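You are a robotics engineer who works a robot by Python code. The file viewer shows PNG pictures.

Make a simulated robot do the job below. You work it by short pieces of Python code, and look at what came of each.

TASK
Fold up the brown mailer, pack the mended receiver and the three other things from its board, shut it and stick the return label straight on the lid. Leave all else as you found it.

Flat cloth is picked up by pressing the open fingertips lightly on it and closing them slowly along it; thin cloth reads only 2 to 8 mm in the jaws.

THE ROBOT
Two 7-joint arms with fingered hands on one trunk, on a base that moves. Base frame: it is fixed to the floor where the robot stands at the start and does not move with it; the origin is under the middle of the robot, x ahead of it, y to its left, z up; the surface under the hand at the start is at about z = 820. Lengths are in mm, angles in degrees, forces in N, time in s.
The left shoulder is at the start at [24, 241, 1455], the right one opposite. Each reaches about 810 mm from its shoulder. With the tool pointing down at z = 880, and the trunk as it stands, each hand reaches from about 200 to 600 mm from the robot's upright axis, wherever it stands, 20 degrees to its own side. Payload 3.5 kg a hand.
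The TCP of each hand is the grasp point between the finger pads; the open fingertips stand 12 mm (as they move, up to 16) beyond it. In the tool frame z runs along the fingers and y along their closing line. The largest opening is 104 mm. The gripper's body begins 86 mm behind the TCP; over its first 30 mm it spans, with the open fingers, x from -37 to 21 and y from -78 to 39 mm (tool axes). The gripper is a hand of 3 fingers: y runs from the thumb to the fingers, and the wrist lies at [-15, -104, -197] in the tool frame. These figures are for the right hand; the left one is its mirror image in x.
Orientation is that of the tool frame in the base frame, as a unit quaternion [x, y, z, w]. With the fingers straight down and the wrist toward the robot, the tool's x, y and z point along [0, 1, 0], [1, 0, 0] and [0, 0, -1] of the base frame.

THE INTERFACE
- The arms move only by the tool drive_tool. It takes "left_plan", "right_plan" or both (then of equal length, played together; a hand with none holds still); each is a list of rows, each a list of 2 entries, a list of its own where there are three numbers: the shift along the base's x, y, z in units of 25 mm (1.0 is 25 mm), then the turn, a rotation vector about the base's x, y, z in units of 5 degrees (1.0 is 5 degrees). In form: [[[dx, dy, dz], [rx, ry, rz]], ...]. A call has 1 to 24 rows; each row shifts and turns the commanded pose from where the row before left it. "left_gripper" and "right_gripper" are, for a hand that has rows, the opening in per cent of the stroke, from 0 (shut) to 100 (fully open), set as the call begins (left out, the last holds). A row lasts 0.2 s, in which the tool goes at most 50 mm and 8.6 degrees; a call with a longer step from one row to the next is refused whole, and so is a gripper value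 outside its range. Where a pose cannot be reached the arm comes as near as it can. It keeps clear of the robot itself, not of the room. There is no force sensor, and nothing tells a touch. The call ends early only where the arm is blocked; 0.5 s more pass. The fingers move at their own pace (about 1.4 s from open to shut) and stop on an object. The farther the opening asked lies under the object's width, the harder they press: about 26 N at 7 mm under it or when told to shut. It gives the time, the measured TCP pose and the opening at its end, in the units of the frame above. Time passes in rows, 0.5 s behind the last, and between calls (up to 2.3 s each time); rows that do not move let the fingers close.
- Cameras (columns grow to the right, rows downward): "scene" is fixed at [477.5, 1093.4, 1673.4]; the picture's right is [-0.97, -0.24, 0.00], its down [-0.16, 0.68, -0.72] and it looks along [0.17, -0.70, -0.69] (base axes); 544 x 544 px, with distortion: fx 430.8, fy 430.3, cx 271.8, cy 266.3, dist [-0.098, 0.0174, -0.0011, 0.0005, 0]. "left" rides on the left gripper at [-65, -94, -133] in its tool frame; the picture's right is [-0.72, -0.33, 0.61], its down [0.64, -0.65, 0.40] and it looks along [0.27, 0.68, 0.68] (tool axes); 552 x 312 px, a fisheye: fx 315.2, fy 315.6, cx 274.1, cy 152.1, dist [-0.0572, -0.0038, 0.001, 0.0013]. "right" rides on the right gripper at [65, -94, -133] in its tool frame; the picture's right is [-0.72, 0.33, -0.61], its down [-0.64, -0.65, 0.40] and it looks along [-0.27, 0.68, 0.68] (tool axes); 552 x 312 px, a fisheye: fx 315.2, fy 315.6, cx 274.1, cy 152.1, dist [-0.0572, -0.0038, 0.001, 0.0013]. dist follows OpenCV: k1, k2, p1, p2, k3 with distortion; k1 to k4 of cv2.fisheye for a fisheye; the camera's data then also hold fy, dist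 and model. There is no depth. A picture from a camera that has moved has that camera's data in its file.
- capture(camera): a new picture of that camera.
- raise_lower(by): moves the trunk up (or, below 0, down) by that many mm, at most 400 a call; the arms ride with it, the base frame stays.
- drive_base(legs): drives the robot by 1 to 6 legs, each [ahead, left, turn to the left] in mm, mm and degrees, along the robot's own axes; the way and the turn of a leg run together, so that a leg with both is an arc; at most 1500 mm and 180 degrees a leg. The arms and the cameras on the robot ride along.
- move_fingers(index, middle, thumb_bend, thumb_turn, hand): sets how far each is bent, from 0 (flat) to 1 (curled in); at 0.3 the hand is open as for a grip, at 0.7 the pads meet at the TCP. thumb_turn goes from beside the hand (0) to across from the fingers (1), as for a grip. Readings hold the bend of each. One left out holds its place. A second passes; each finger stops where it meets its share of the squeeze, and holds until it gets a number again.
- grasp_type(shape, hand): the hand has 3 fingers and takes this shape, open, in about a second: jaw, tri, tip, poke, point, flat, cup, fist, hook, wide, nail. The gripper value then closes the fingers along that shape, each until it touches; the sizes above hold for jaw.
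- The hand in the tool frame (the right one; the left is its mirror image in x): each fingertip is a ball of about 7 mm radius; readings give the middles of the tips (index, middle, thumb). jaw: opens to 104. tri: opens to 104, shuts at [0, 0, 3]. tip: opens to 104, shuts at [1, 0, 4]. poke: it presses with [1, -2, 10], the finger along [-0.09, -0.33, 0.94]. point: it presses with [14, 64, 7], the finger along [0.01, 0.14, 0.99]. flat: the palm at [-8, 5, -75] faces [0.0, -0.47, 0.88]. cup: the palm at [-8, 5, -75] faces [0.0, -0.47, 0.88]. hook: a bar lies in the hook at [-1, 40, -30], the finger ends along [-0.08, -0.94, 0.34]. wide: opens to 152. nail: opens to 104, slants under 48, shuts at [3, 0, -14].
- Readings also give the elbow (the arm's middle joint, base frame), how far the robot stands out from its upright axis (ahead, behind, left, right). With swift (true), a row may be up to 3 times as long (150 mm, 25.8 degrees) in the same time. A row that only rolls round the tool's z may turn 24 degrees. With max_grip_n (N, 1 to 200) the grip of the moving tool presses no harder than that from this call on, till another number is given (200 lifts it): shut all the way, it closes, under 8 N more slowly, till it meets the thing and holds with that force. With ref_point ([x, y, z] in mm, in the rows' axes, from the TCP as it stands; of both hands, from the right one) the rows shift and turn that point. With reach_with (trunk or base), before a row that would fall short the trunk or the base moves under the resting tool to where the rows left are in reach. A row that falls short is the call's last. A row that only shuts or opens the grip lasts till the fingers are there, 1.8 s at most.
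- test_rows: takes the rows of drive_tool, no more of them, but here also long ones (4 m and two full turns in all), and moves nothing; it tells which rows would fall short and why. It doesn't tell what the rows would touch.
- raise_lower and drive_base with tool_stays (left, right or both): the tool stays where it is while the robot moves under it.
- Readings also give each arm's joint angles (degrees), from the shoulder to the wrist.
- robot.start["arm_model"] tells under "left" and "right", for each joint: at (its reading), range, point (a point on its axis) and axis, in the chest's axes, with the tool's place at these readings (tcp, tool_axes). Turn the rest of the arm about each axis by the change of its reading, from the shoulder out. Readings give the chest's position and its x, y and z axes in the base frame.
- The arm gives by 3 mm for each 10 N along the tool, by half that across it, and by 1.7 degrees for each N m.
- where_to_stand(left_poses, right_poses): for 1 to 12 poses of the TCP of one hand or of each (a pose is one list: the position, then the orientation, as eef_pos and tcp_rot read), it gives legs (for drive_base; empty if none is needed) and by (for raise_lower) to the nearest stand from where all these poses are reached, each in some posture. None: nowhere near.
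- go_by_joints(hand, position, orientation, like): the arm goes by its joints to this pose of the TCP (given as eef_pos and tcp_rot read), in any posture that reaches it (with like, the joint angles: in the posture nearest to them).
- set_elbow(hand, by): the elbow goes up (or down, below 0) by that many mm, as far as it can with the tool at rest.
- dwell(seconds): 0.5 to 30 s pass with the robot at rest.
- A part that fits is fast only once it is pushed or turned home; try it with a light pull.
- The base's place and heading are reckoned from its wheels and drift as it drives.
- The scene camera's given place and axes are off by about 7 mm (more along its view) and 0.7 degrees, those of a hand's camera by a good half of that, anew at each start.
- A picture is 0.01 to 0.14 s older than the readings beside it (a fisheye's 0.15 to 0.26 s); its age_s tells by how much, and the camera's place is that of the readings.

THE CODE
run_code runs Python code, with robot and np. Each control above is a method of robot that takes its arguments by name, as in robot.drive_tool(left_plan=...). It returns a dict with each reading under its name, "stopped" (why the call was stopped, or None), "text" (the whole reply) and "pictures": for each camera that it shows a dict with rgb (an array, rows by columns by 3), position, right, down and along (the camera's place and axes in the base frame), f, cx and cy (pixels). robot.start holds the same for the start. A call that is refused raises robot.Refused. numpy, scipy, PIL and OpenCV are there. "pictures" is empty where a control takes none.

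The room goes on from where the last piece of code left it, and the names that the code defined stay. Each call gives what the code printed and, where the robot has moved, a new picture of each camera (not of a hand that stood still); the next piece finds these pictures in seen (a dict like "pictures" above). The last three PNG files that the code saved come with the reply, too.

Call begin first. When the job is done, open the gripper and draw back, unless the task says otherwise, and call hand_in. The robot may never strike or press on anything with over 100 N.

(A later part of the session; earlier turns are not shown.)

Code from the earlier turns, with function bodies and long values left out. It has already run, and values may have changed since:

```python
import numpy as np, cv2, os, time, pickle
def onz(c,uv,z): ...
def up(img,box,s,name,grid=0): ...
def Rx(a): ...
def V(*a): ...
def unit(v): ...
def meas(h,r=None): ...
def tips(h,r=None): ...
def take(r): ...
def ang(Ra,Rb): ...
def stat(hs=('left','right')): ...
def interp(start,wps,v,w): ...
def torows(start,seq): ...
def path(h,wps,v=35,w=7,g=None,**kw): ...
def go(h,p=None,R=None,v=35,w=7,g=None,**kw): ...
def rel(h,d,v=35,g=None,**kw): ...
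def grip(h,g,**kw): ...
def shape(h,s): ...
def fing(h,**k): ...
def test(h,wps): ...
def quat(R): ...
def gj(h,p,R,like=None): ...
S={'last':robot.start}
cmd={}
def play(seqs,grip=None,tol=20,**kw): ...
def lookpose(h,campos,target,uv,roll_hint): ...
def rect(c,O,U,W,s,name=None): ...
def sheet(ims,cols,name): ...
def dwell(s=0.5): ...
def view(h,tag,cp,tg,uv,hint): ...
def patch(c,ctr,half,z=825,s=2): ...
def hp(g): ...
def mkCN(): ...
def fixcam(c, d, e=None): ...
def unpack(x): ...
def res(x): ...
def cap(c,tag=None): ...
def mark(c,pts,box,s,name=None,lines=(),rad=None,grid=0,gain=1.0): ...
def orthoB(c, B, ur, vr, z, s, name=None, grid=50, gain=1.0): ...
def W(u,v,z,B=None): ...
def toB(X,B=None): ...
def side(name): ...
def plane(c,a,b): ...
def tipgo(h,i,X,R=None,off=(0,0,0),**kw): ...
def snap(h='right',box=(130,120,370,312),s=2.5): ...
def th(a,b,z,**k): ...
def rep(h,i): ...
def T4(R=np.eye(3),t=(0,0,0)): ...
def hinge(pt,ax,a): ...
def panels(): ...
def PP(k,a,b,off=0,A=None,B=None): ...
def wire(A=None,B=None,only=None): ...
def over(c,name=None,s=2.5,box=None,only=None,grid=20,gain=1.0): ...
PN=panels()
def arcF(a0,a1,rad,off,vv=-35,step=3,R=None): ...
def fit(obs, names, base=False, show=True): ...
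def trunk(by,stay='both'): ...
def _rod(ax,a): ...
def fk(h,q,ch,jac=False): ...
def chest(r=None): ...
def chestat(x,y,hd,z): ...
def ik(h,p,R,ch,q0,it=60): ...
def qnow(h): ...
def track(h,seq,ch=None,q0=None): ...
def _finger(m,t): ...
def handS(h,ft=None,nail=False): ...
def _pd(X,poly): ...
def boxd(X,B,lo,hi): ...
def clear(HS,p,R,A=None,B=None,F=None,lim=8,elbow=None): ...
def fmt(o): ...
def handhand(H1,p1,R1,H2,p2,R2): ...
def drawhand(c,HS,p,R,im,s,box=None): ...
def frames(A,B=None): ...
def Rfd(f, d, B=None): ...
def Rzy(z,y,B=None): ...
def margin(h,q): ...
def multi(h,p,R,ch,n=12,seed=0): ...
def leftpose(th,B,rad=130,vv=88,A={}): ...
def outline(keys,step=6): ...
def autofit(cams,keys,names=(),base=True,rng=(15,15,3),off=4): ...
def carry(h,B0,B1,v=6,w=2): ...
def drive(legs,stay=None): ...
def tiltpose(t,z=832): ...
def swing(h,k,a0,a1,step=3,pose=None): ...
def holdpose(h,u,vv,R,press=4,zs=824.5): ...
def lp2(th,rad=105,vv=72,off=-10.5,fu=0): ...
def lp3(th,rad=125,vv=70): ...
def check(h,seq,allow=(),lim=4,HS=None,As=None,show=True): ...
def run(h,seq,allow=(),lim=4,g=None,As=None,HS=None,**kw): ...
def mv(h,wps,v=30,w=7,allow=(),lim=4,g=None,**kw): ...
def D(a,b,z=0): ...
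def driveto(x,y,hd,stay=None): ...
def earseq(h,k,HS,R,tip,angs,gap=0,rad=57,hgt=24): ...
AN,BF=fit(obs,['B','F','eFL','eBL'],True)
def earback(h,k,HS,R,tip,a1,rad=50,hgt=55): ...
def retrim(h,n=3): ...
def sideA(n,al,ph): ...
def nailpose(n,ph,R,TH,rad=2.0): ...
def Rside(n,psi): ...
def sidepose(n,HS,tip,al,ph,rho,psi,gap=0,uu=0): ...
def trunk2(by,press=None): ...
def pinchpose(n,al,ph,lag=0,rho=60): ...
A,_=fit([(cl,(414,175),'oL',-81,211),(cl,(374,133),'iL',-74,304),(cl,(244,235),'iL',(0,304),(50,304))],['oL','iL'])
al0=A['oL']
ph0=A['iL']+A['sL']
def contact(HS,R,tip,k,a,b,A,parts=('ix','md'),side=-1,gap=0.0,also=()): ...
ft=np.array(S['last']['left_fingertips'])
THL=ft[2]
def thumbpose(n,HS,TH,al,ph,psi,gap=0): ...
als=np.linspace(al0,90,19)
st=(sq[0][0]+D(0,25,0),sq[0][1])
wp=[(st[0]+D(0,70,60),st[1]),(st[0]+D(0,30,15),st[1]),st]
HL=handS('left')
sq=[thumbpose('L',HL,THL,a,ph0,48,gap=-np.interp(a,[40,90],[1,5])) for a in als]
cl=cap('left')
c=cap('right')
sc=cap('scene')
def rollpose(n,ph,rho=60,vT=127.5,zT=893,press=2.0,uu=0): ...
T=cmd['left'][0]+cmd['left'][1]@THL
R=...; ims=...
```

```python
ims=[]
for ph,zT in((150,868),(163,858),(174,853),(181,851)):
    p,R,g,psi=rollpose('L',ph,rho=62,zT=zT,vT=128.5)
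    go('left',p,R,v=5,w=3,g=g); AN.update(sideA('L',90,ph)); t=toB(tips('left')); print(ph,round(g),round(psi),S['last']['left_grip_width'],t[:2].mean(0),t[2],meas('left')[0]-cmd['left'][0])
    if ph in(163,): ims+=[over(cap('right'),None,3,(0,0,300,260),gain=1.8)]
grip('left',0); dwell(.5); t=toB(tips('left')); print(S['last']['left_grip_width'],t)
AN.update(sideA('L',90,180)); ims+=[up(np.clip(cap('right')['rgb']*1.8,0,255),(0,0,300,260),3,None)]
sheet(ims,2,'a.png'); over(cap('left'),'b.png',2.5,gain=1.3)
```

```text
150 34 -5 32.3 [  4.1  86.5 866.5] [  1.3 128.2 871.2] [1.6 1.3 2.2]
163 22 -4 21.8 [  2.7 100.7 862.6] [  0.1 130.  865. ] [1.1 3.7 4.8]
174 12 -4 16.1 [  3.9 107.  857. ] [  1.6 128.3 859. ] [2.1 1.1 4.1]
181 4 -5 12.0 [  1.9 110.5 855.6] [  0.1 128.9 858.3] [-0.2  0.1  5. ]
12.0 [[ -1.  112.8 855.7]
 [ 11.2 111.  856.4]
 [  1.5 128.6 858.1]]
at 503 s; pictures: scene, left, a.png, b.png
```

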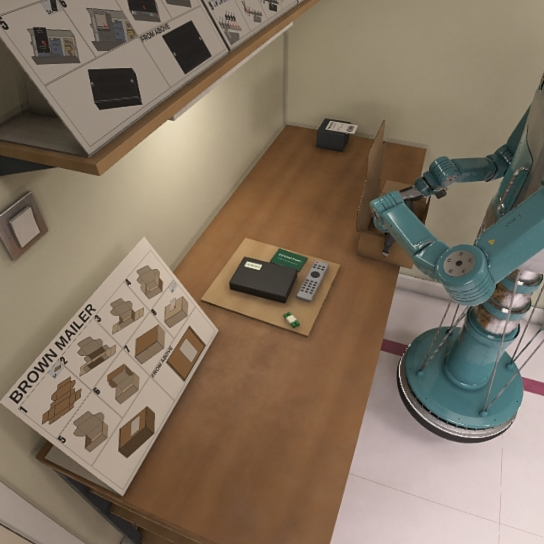

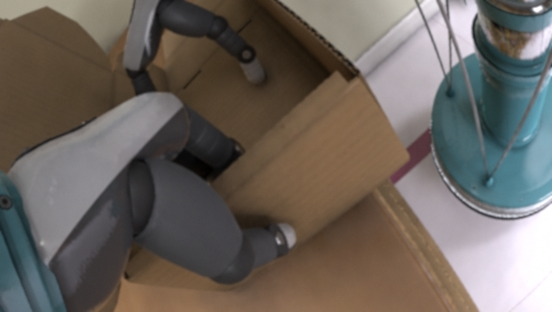

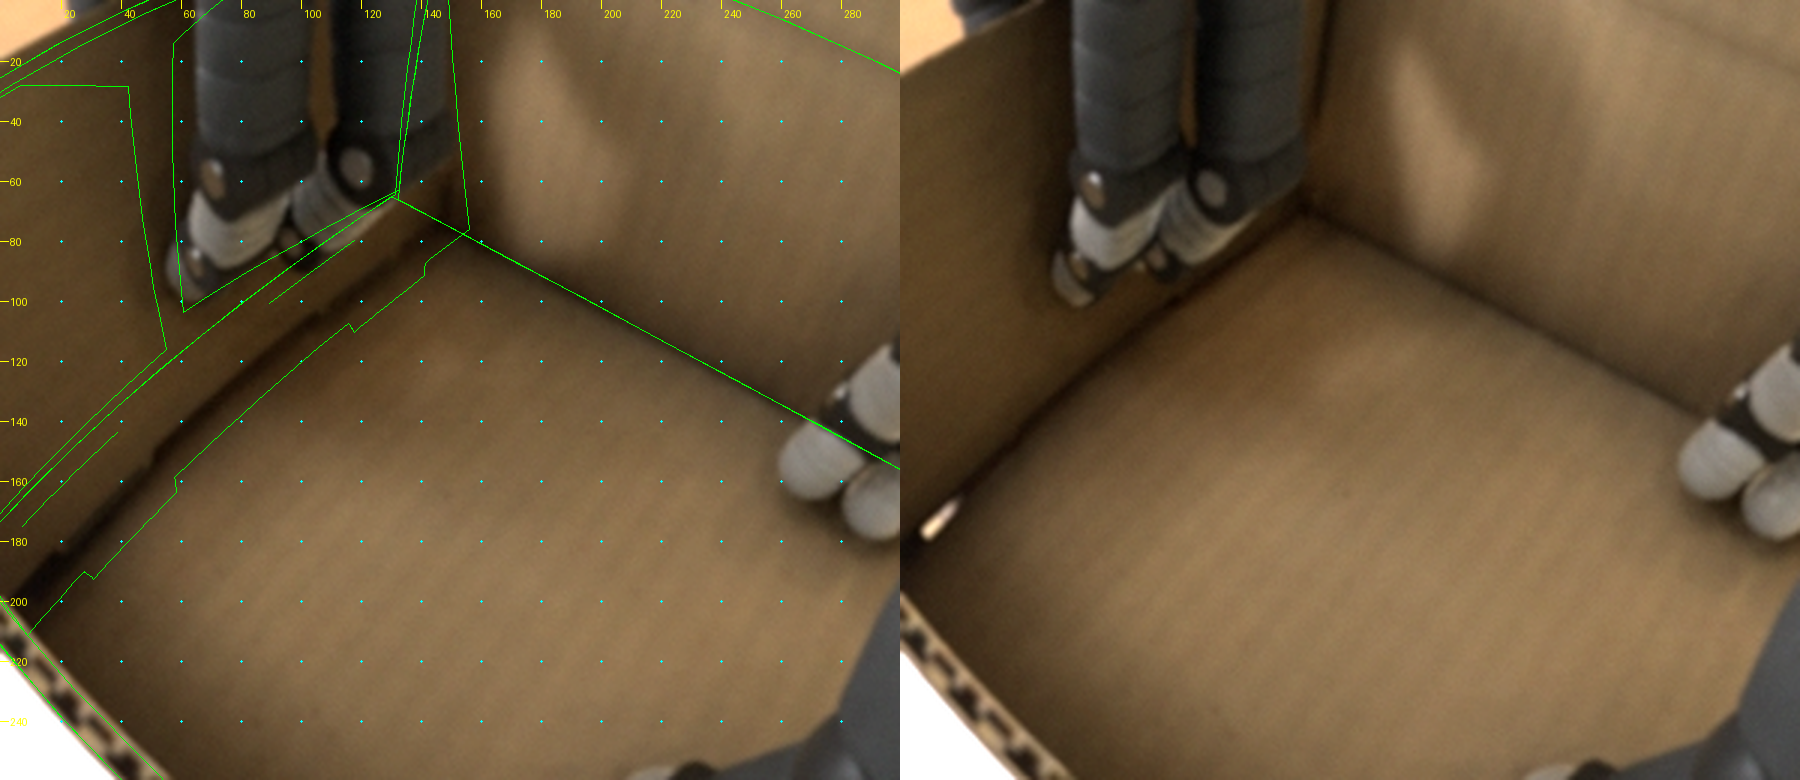

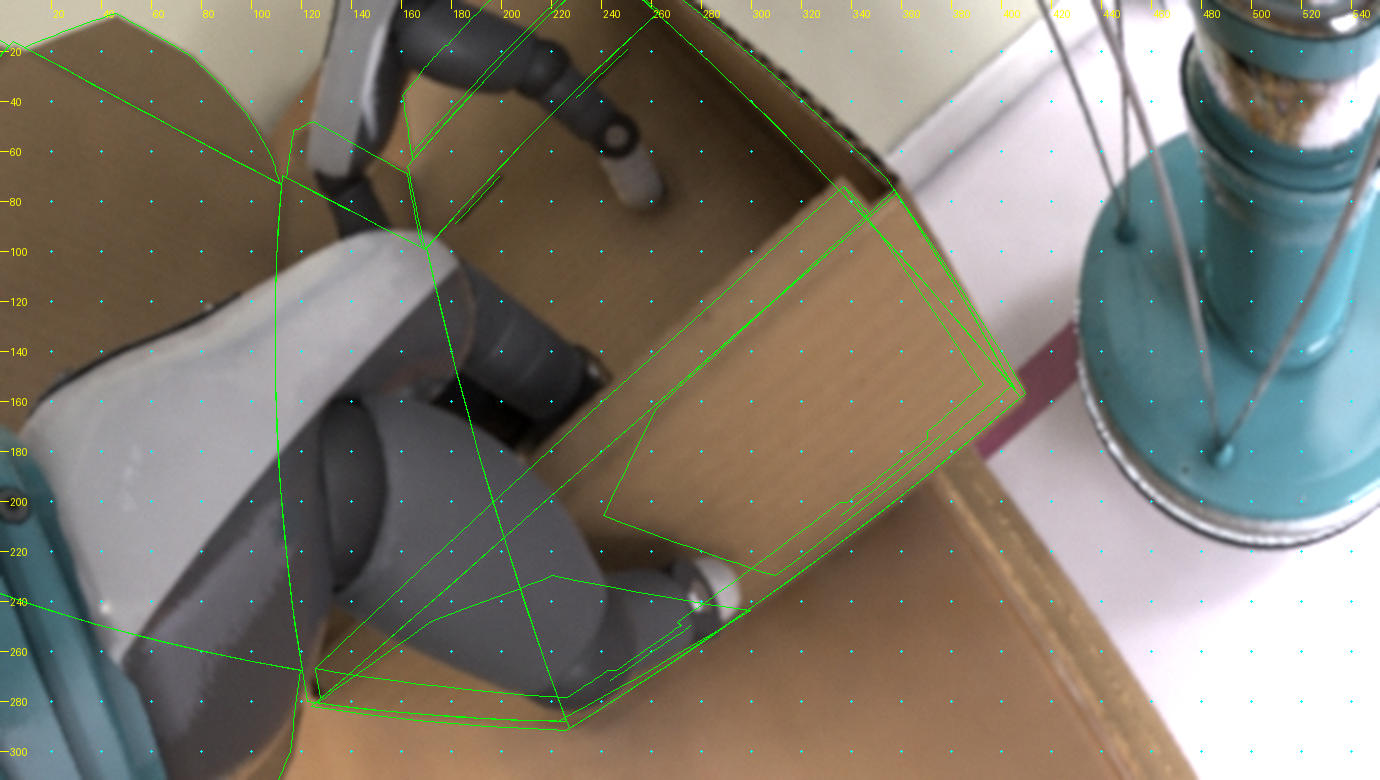

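```python
go('left',cmd['left'][0]+V(0,0,4),v=3,g=15); grip('left',30); dwell(1); a=up(np.clip(cap('right')['rgb']*1.8,0,255),(0,0,300,260),3,None)
grip('left',55); dwell(1); b=over(cap('right'),None,3,(0,0,300,260),gain=1.8); sheet([a,b],2,'a.png'); over(cap('left'),'b.png',2.5,gain=1.3)
```

```text
at 508 s; pictures: scene, left, a.png, b.png
```

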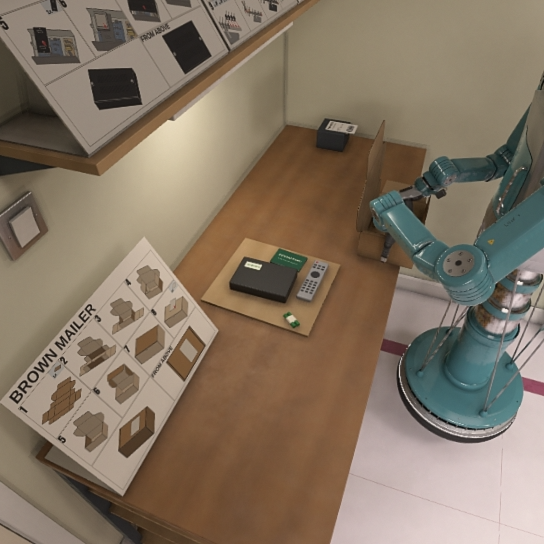

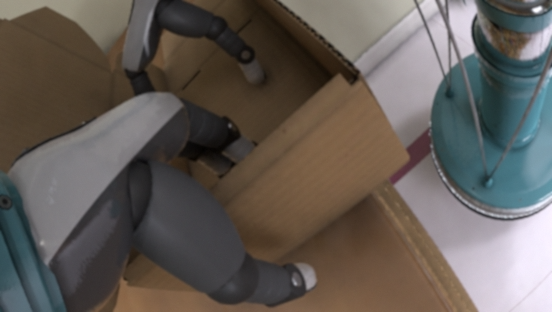

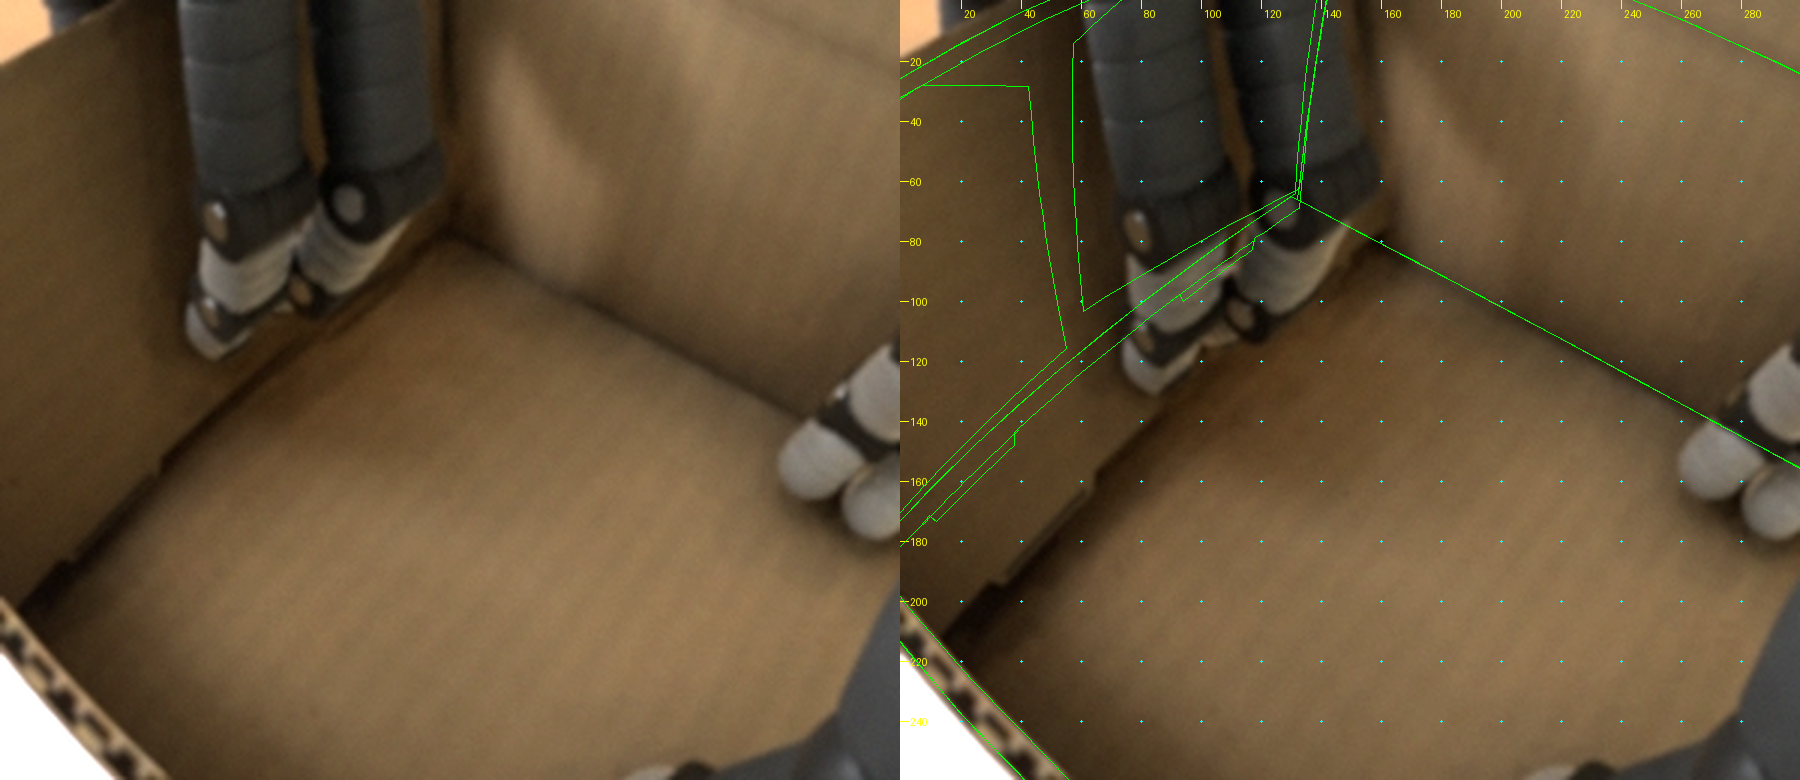

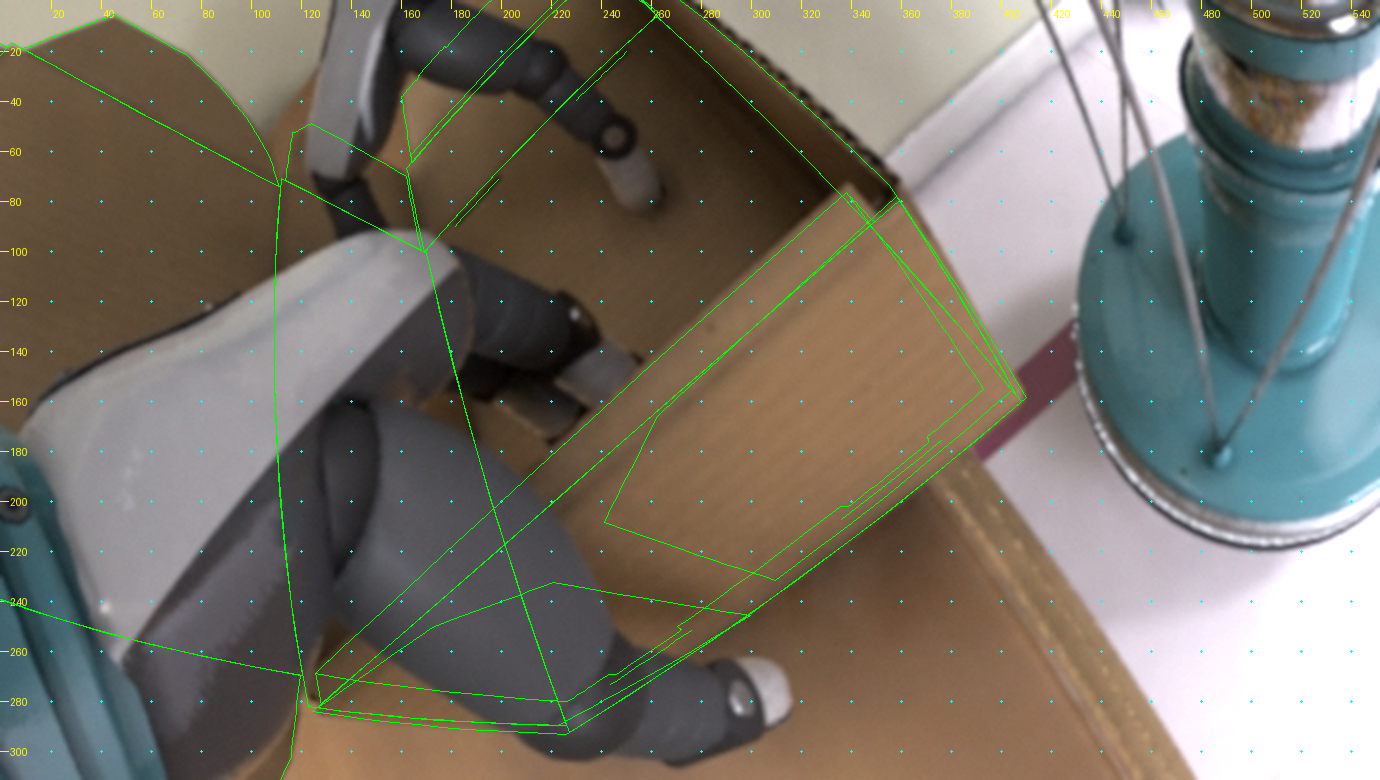

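```python
def rcam(s=3,box=(0,0,300,260),g=1.8): return up(np.clip(cap('right')['rgb']*g,0,255),box,s,None)
ims=[]
Rr=Rside('L',8); go('left',W(0,119.5,856),Rr,v=4,w=3); grip('left',25); grip('left',0); t=toB(tips('left')); print(S['last']['left_grip_width'],t); ims.append(rcam(4,(0,40,150,220)))
for psi,z in((-2,854.5),(-12,853)):
    go('left',W(0,119.5+(-psi)*0.06,z),Rside('L',psi),v=2,w=2); t=toB(tips('left')); print(psi,S['last']['left_grip_width'],t,meas('left')[0]-cmd['left'][0]); ims.append(rcam(4,(0,40,150,220)))
sheet(ims,3,'a.png'); over(cap('left'),'b.png',2.5,gain=1.3)
```

```text
13.4 [[ -3.8 112.8 855.5]
 [ 12.  112.1 855.7]
 [  0.4 130.1 855. ]]
-2 11.8 [[ -4.9 110.7 854. ]
 [ 11.3 109.6 854.2]
 [  0.9 129.4 855.8]] [1.3 0.9 2.3]
-12 11.9 [[ -3.8 110.1 851.4]
 [ 12.1 109.5 852. ]
 [  0.7 128.2 856.4]] [ 2.1 -1.8  2.8]
at 515 s; pictures: scene, left, a.png, b.png
```

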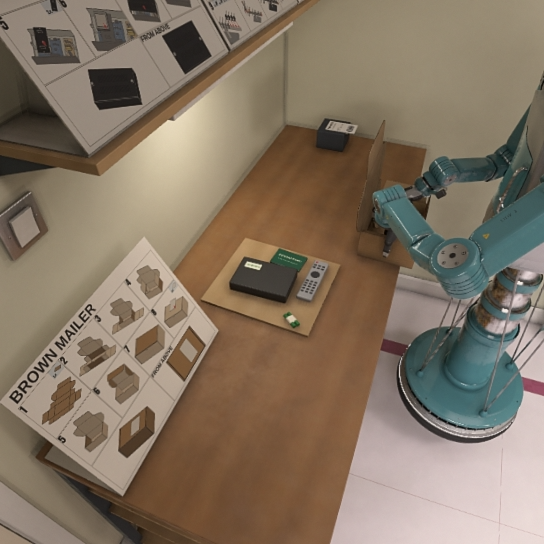

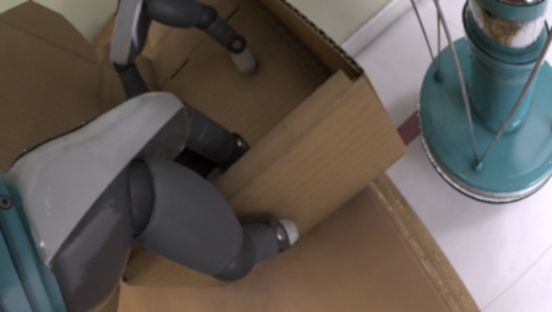

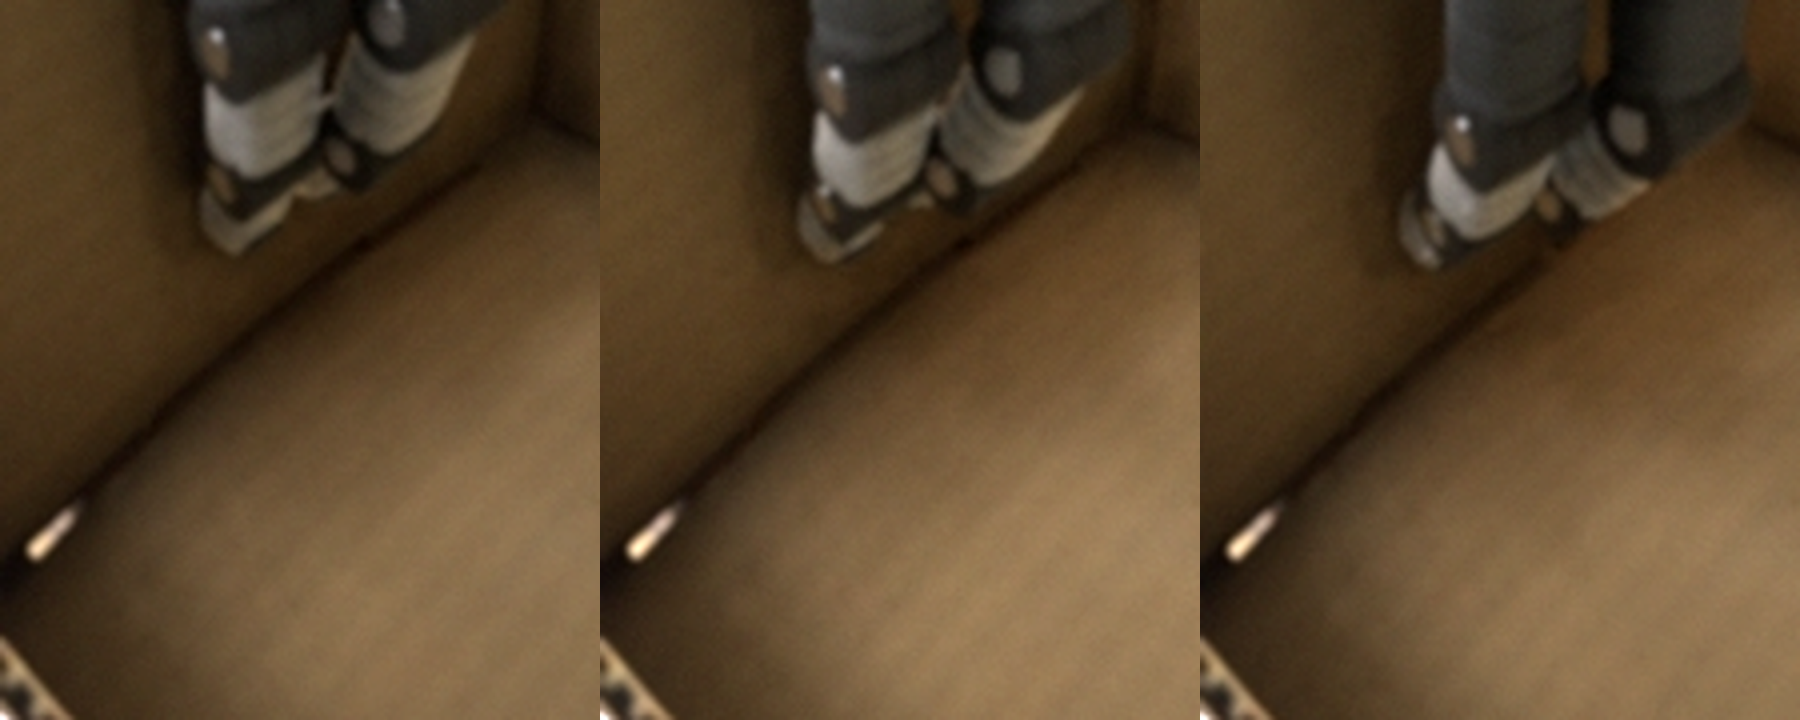

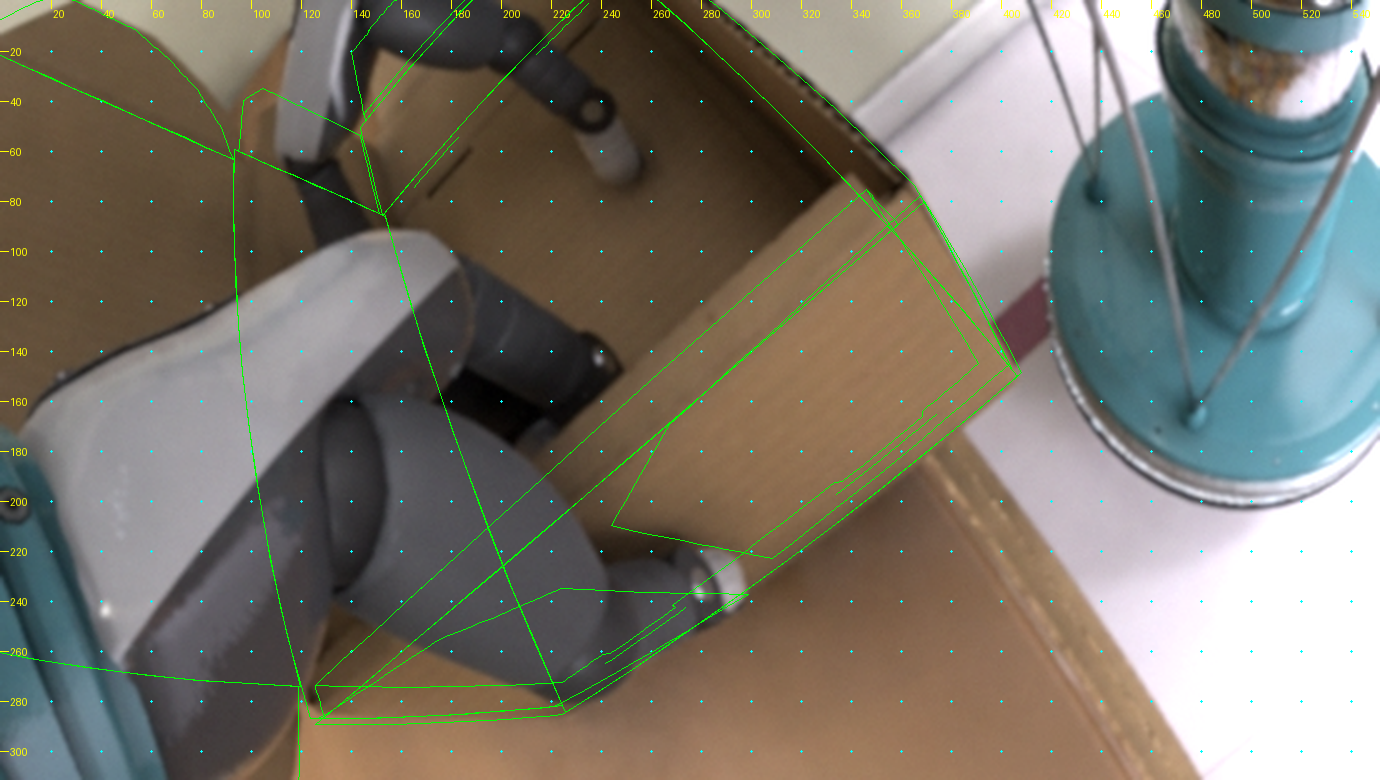

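```python
import os
cr=cap('right','r_a'); cl=cap('left','l_a'); cs=cap('scene','s_a')
up(np.clip(cr['rgb']*1.6,0,255),None,2.6,'/workdir/a.png',grid=20)
up(np.clip(cl['rgb']*1.3,0,255),None,2.6,'/workdir/b.png',grid=20)
up(cs,(180,130,420,330),5,'/workdir/c.png',grid=20)
print(cr['position'],toB(cr['position']),toB(cl['position']))
```

```text
[276.3  28.2 976.5] [-87.8 -21.6 976.5] [ -69.5  181.8 1006. ]
at 515 s; pictures: a.png, b.png, c.png
```

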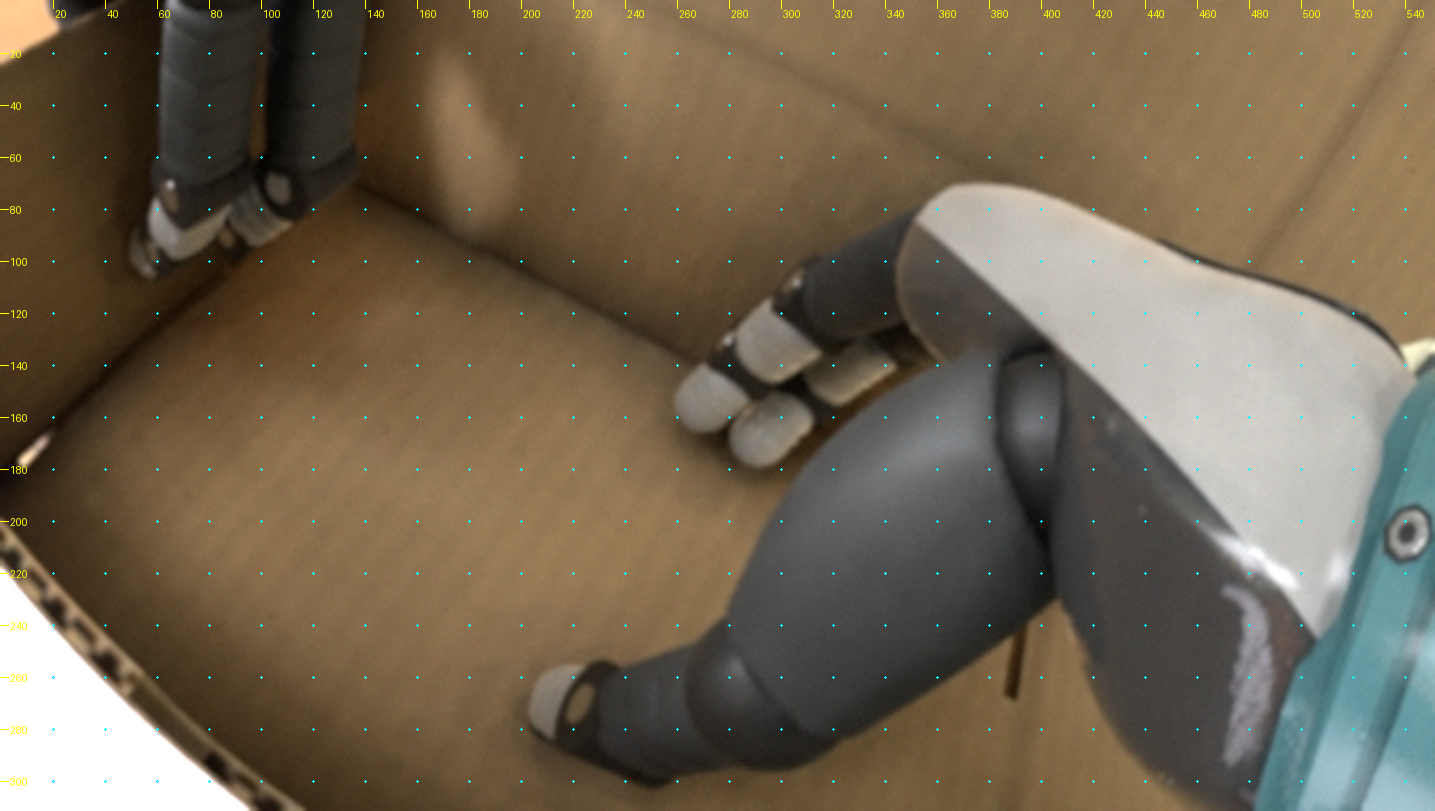

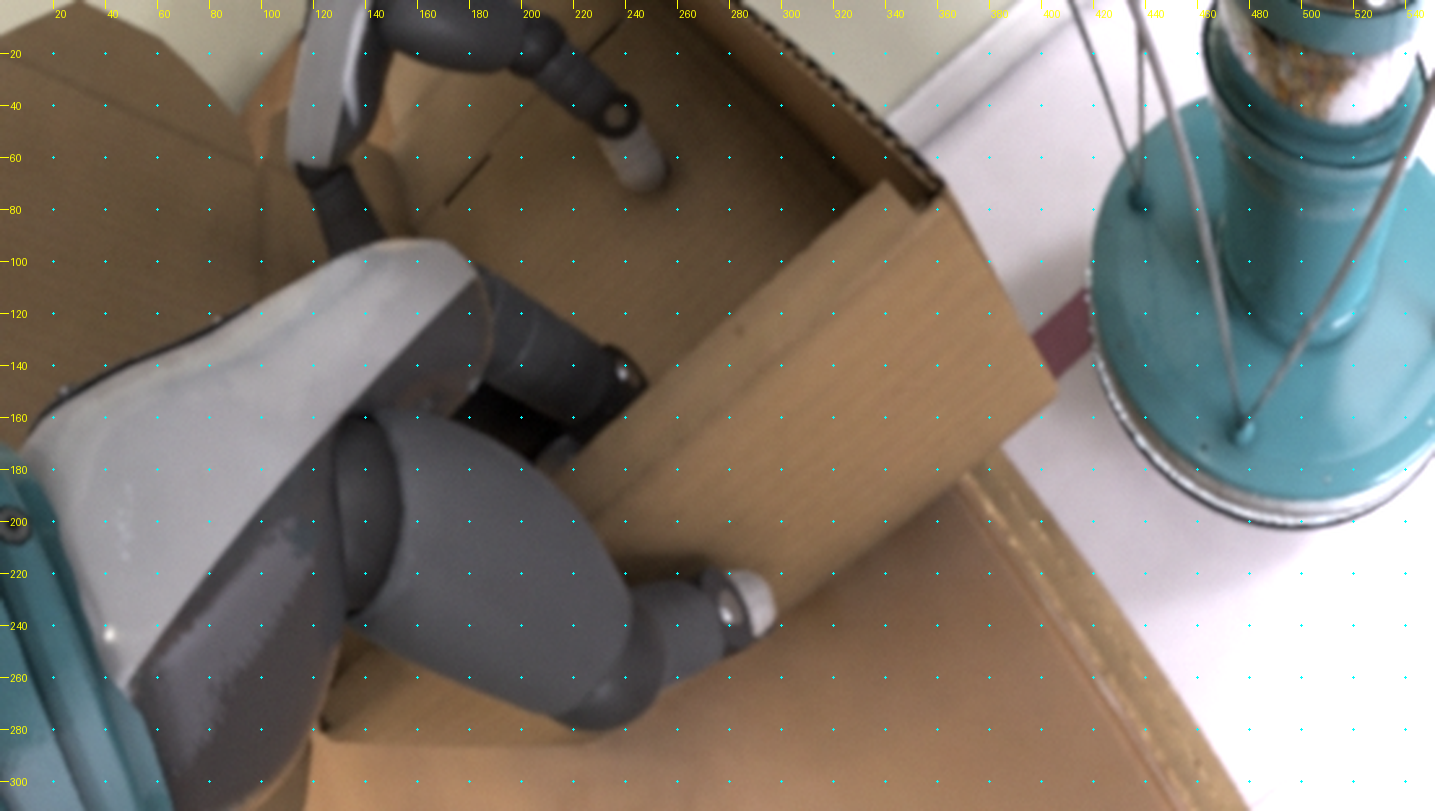

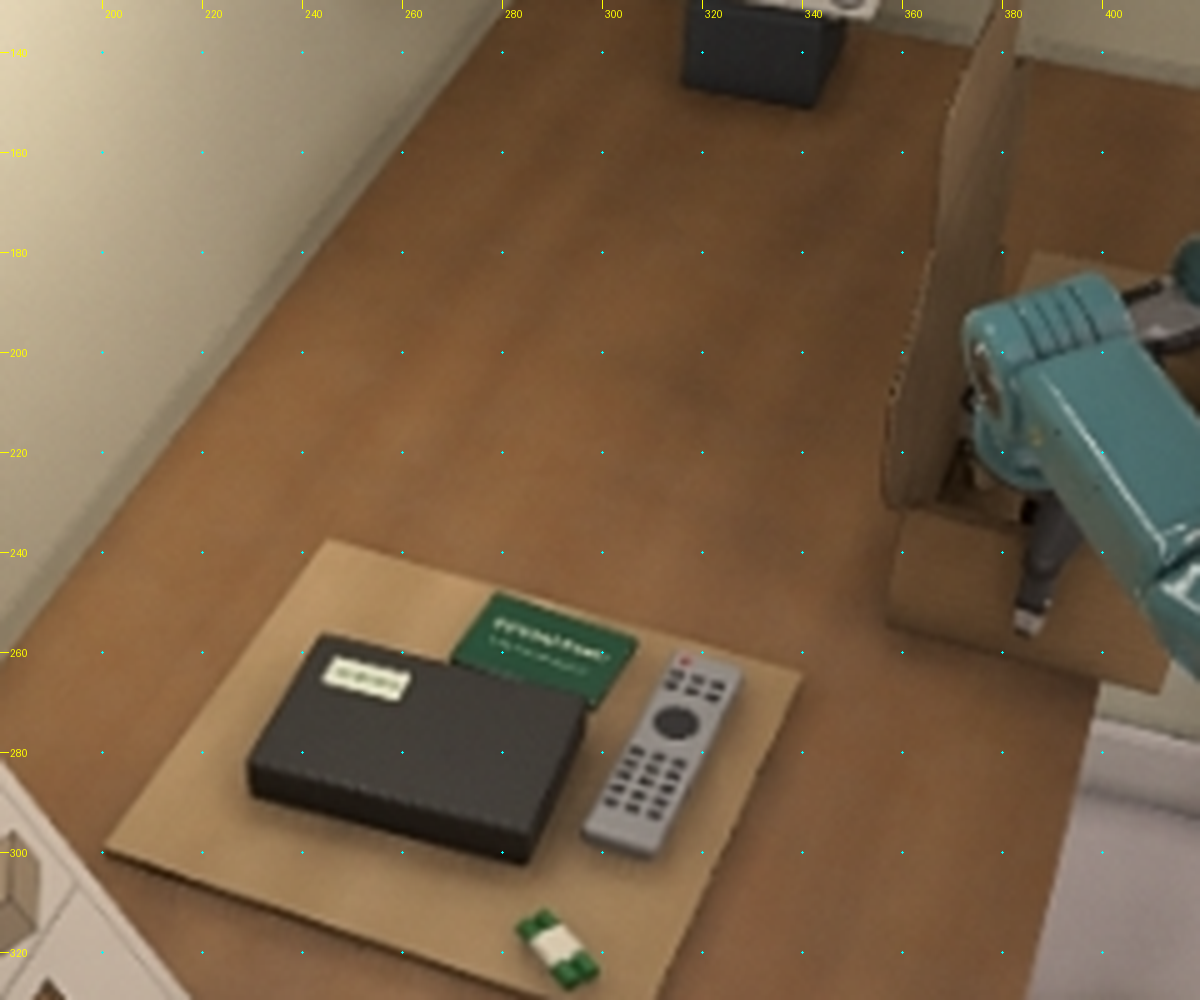

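```python
im1=up(np.clip(cr['rgb']*2.6,0,255),(0,60,150,210),8,None,grid=10)
L=[[W(u,117.5,824) for u in (-58,-26)],[W(u,117.5,824) for u in (26,58)],[W(u,115.5,826.5) for u in (-74,74)]]
im2=mark(cr,[],(0,60,150,210),8,None,L,grid=10,gain=2.6)
sheet([im1,im2],2,'/workdir/a.png')
print(toB(tips('left')))
for uv in [(6,179),(19,166)]: print(toB(onz(cr,uv,824)))
```

```text
[[ -3.8 110.1 851.4]
 [ 12.1 109.5 852. ]
 [  0.7 128.2 856.4]]
[[-60.9 116.2 824. ]]
[[-47.9 115.8 824. ]]
at 515 s; pictures: none, as the robot has not moved
```

View /workdir/a.png

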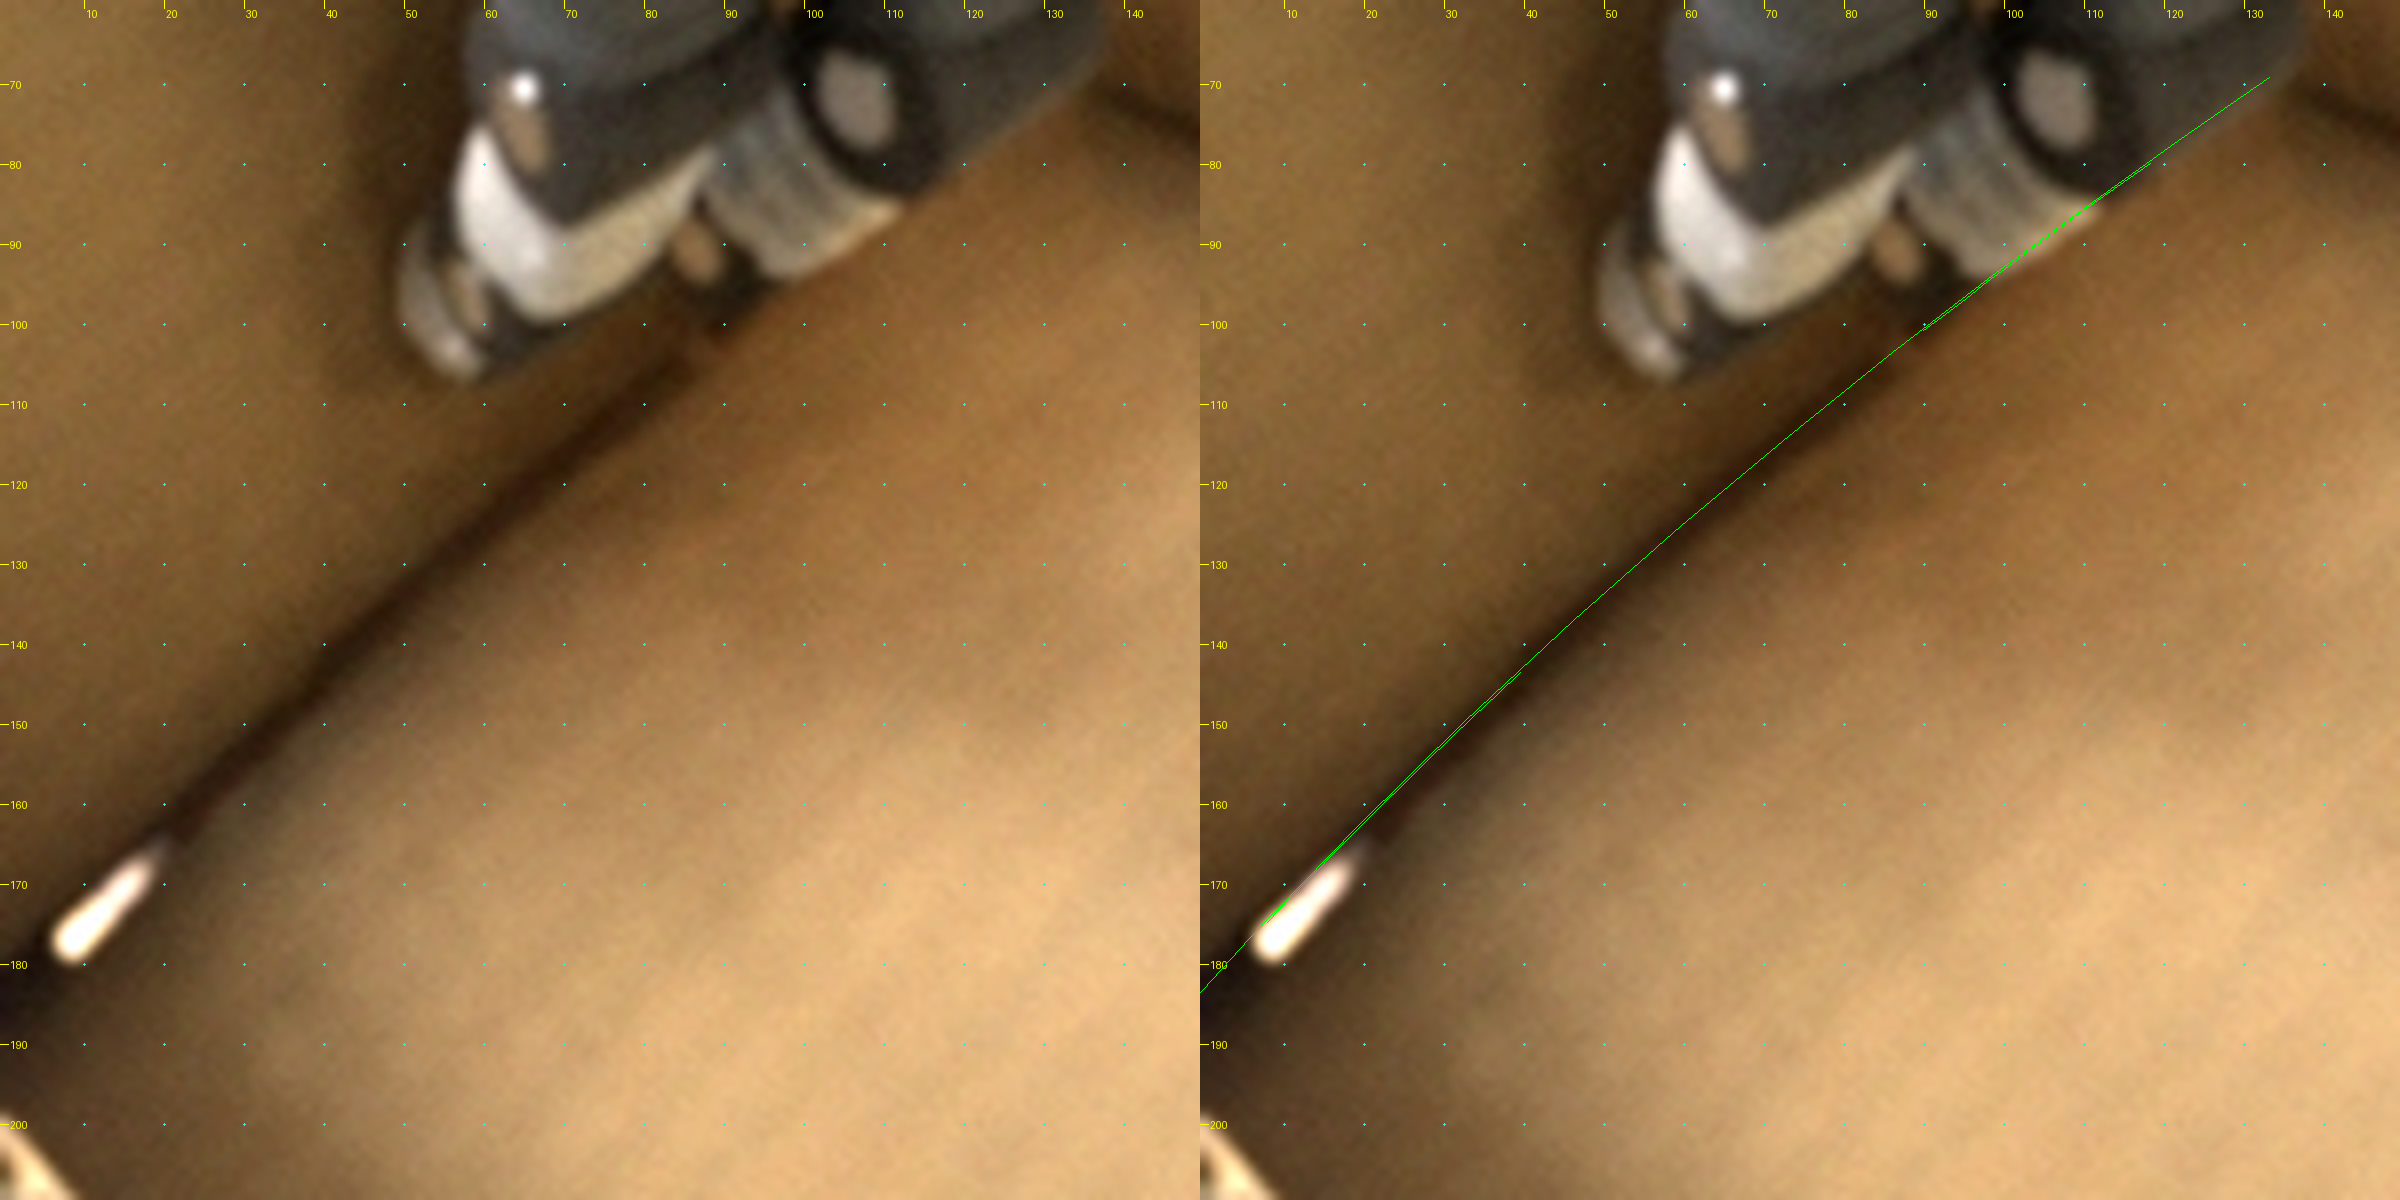

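```python
im1=up(np.clip(cl['rgb']*1.5,0,255),(270,30,420,180),7,None,grid=10)
im2=over(cl,None,7,(270,30,420,180),only=['oL','sL','iL','F','eFL'],grid=10,gain=1.5)
sheet([im1,im2],2,'/workdir/a1.png')
```

```text
at 515 s; pictures: none, as the robot has not moved
```

View /workdir/a1.png

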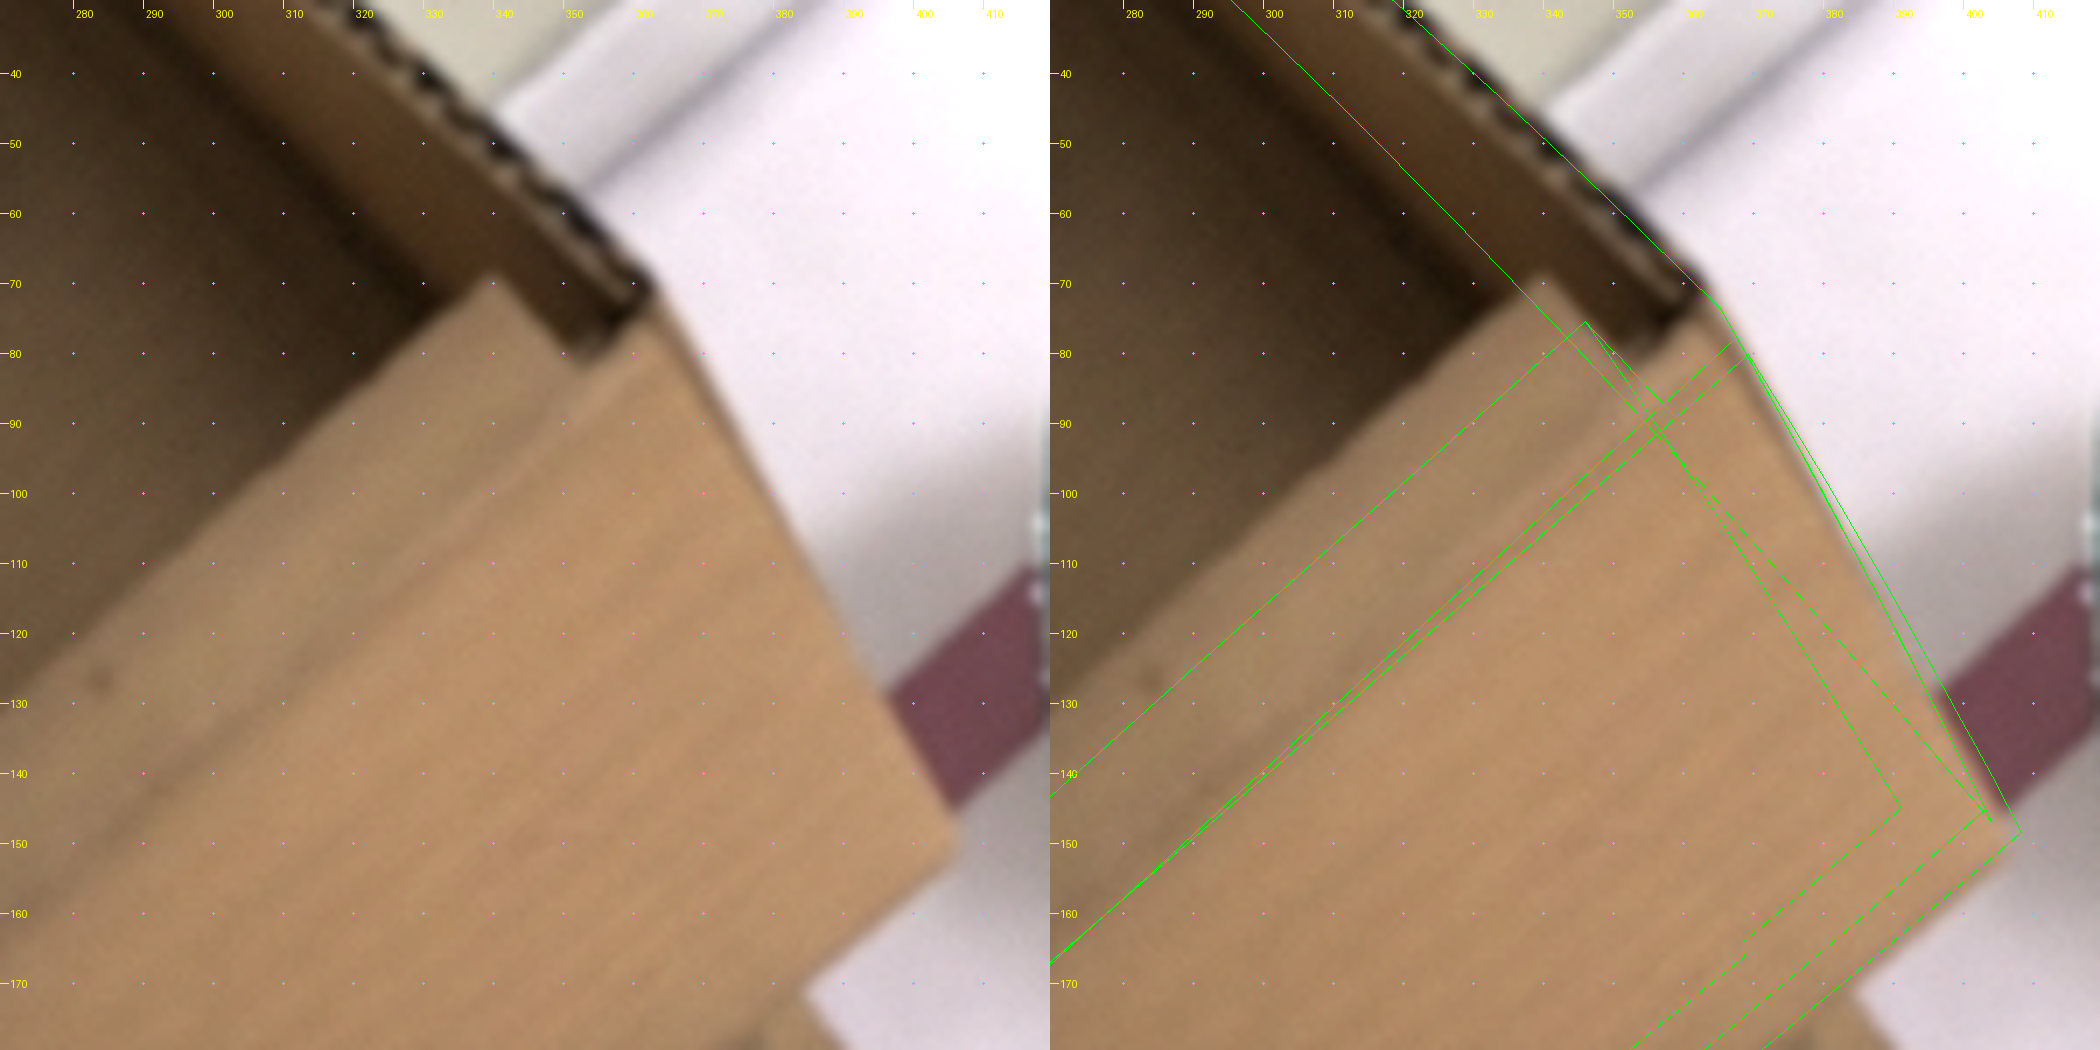

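```python
ims=[up(np.clip(cr['rgb']*2.4,0,255),(0,30,180,210),4,None)]
for b in (0.66,0.63,0.58):
    fing('left',index=b,middle=b); dwell(0.5)
    print(b,S['last']['left_bend'],toB(tips('left')).round(1).tolist())
    c=cap('right'); ims.append(up(np.clip(c['rgb']*2.4,0,255),(0,30,180,210),4,None))
sheet(ims,2,'/workdir/a2.png')
```

```text
0.66 [0.67, 0.66, 0.65, 1.0] [[-5.4, 106.8, 847.8], [11.9, 105.1, 849.3], [-0.3, 130.8, 853.8]]
0.63 [0.63, 0.63, 0.64, 1.0] [[-4.8, 101.1, 847.3], [14.3, 103.0, 847.7], [-0.2, 131.3, 854.1]]
0.58 [0.56, 0.57, 0.66, 1.0] [[-5.6, 96.5, 844.4], [14.4, 96.0, 846.6], [0.3, 132.0, 853.1]]
at 520 s; pictures: scene, left, a2.png
```

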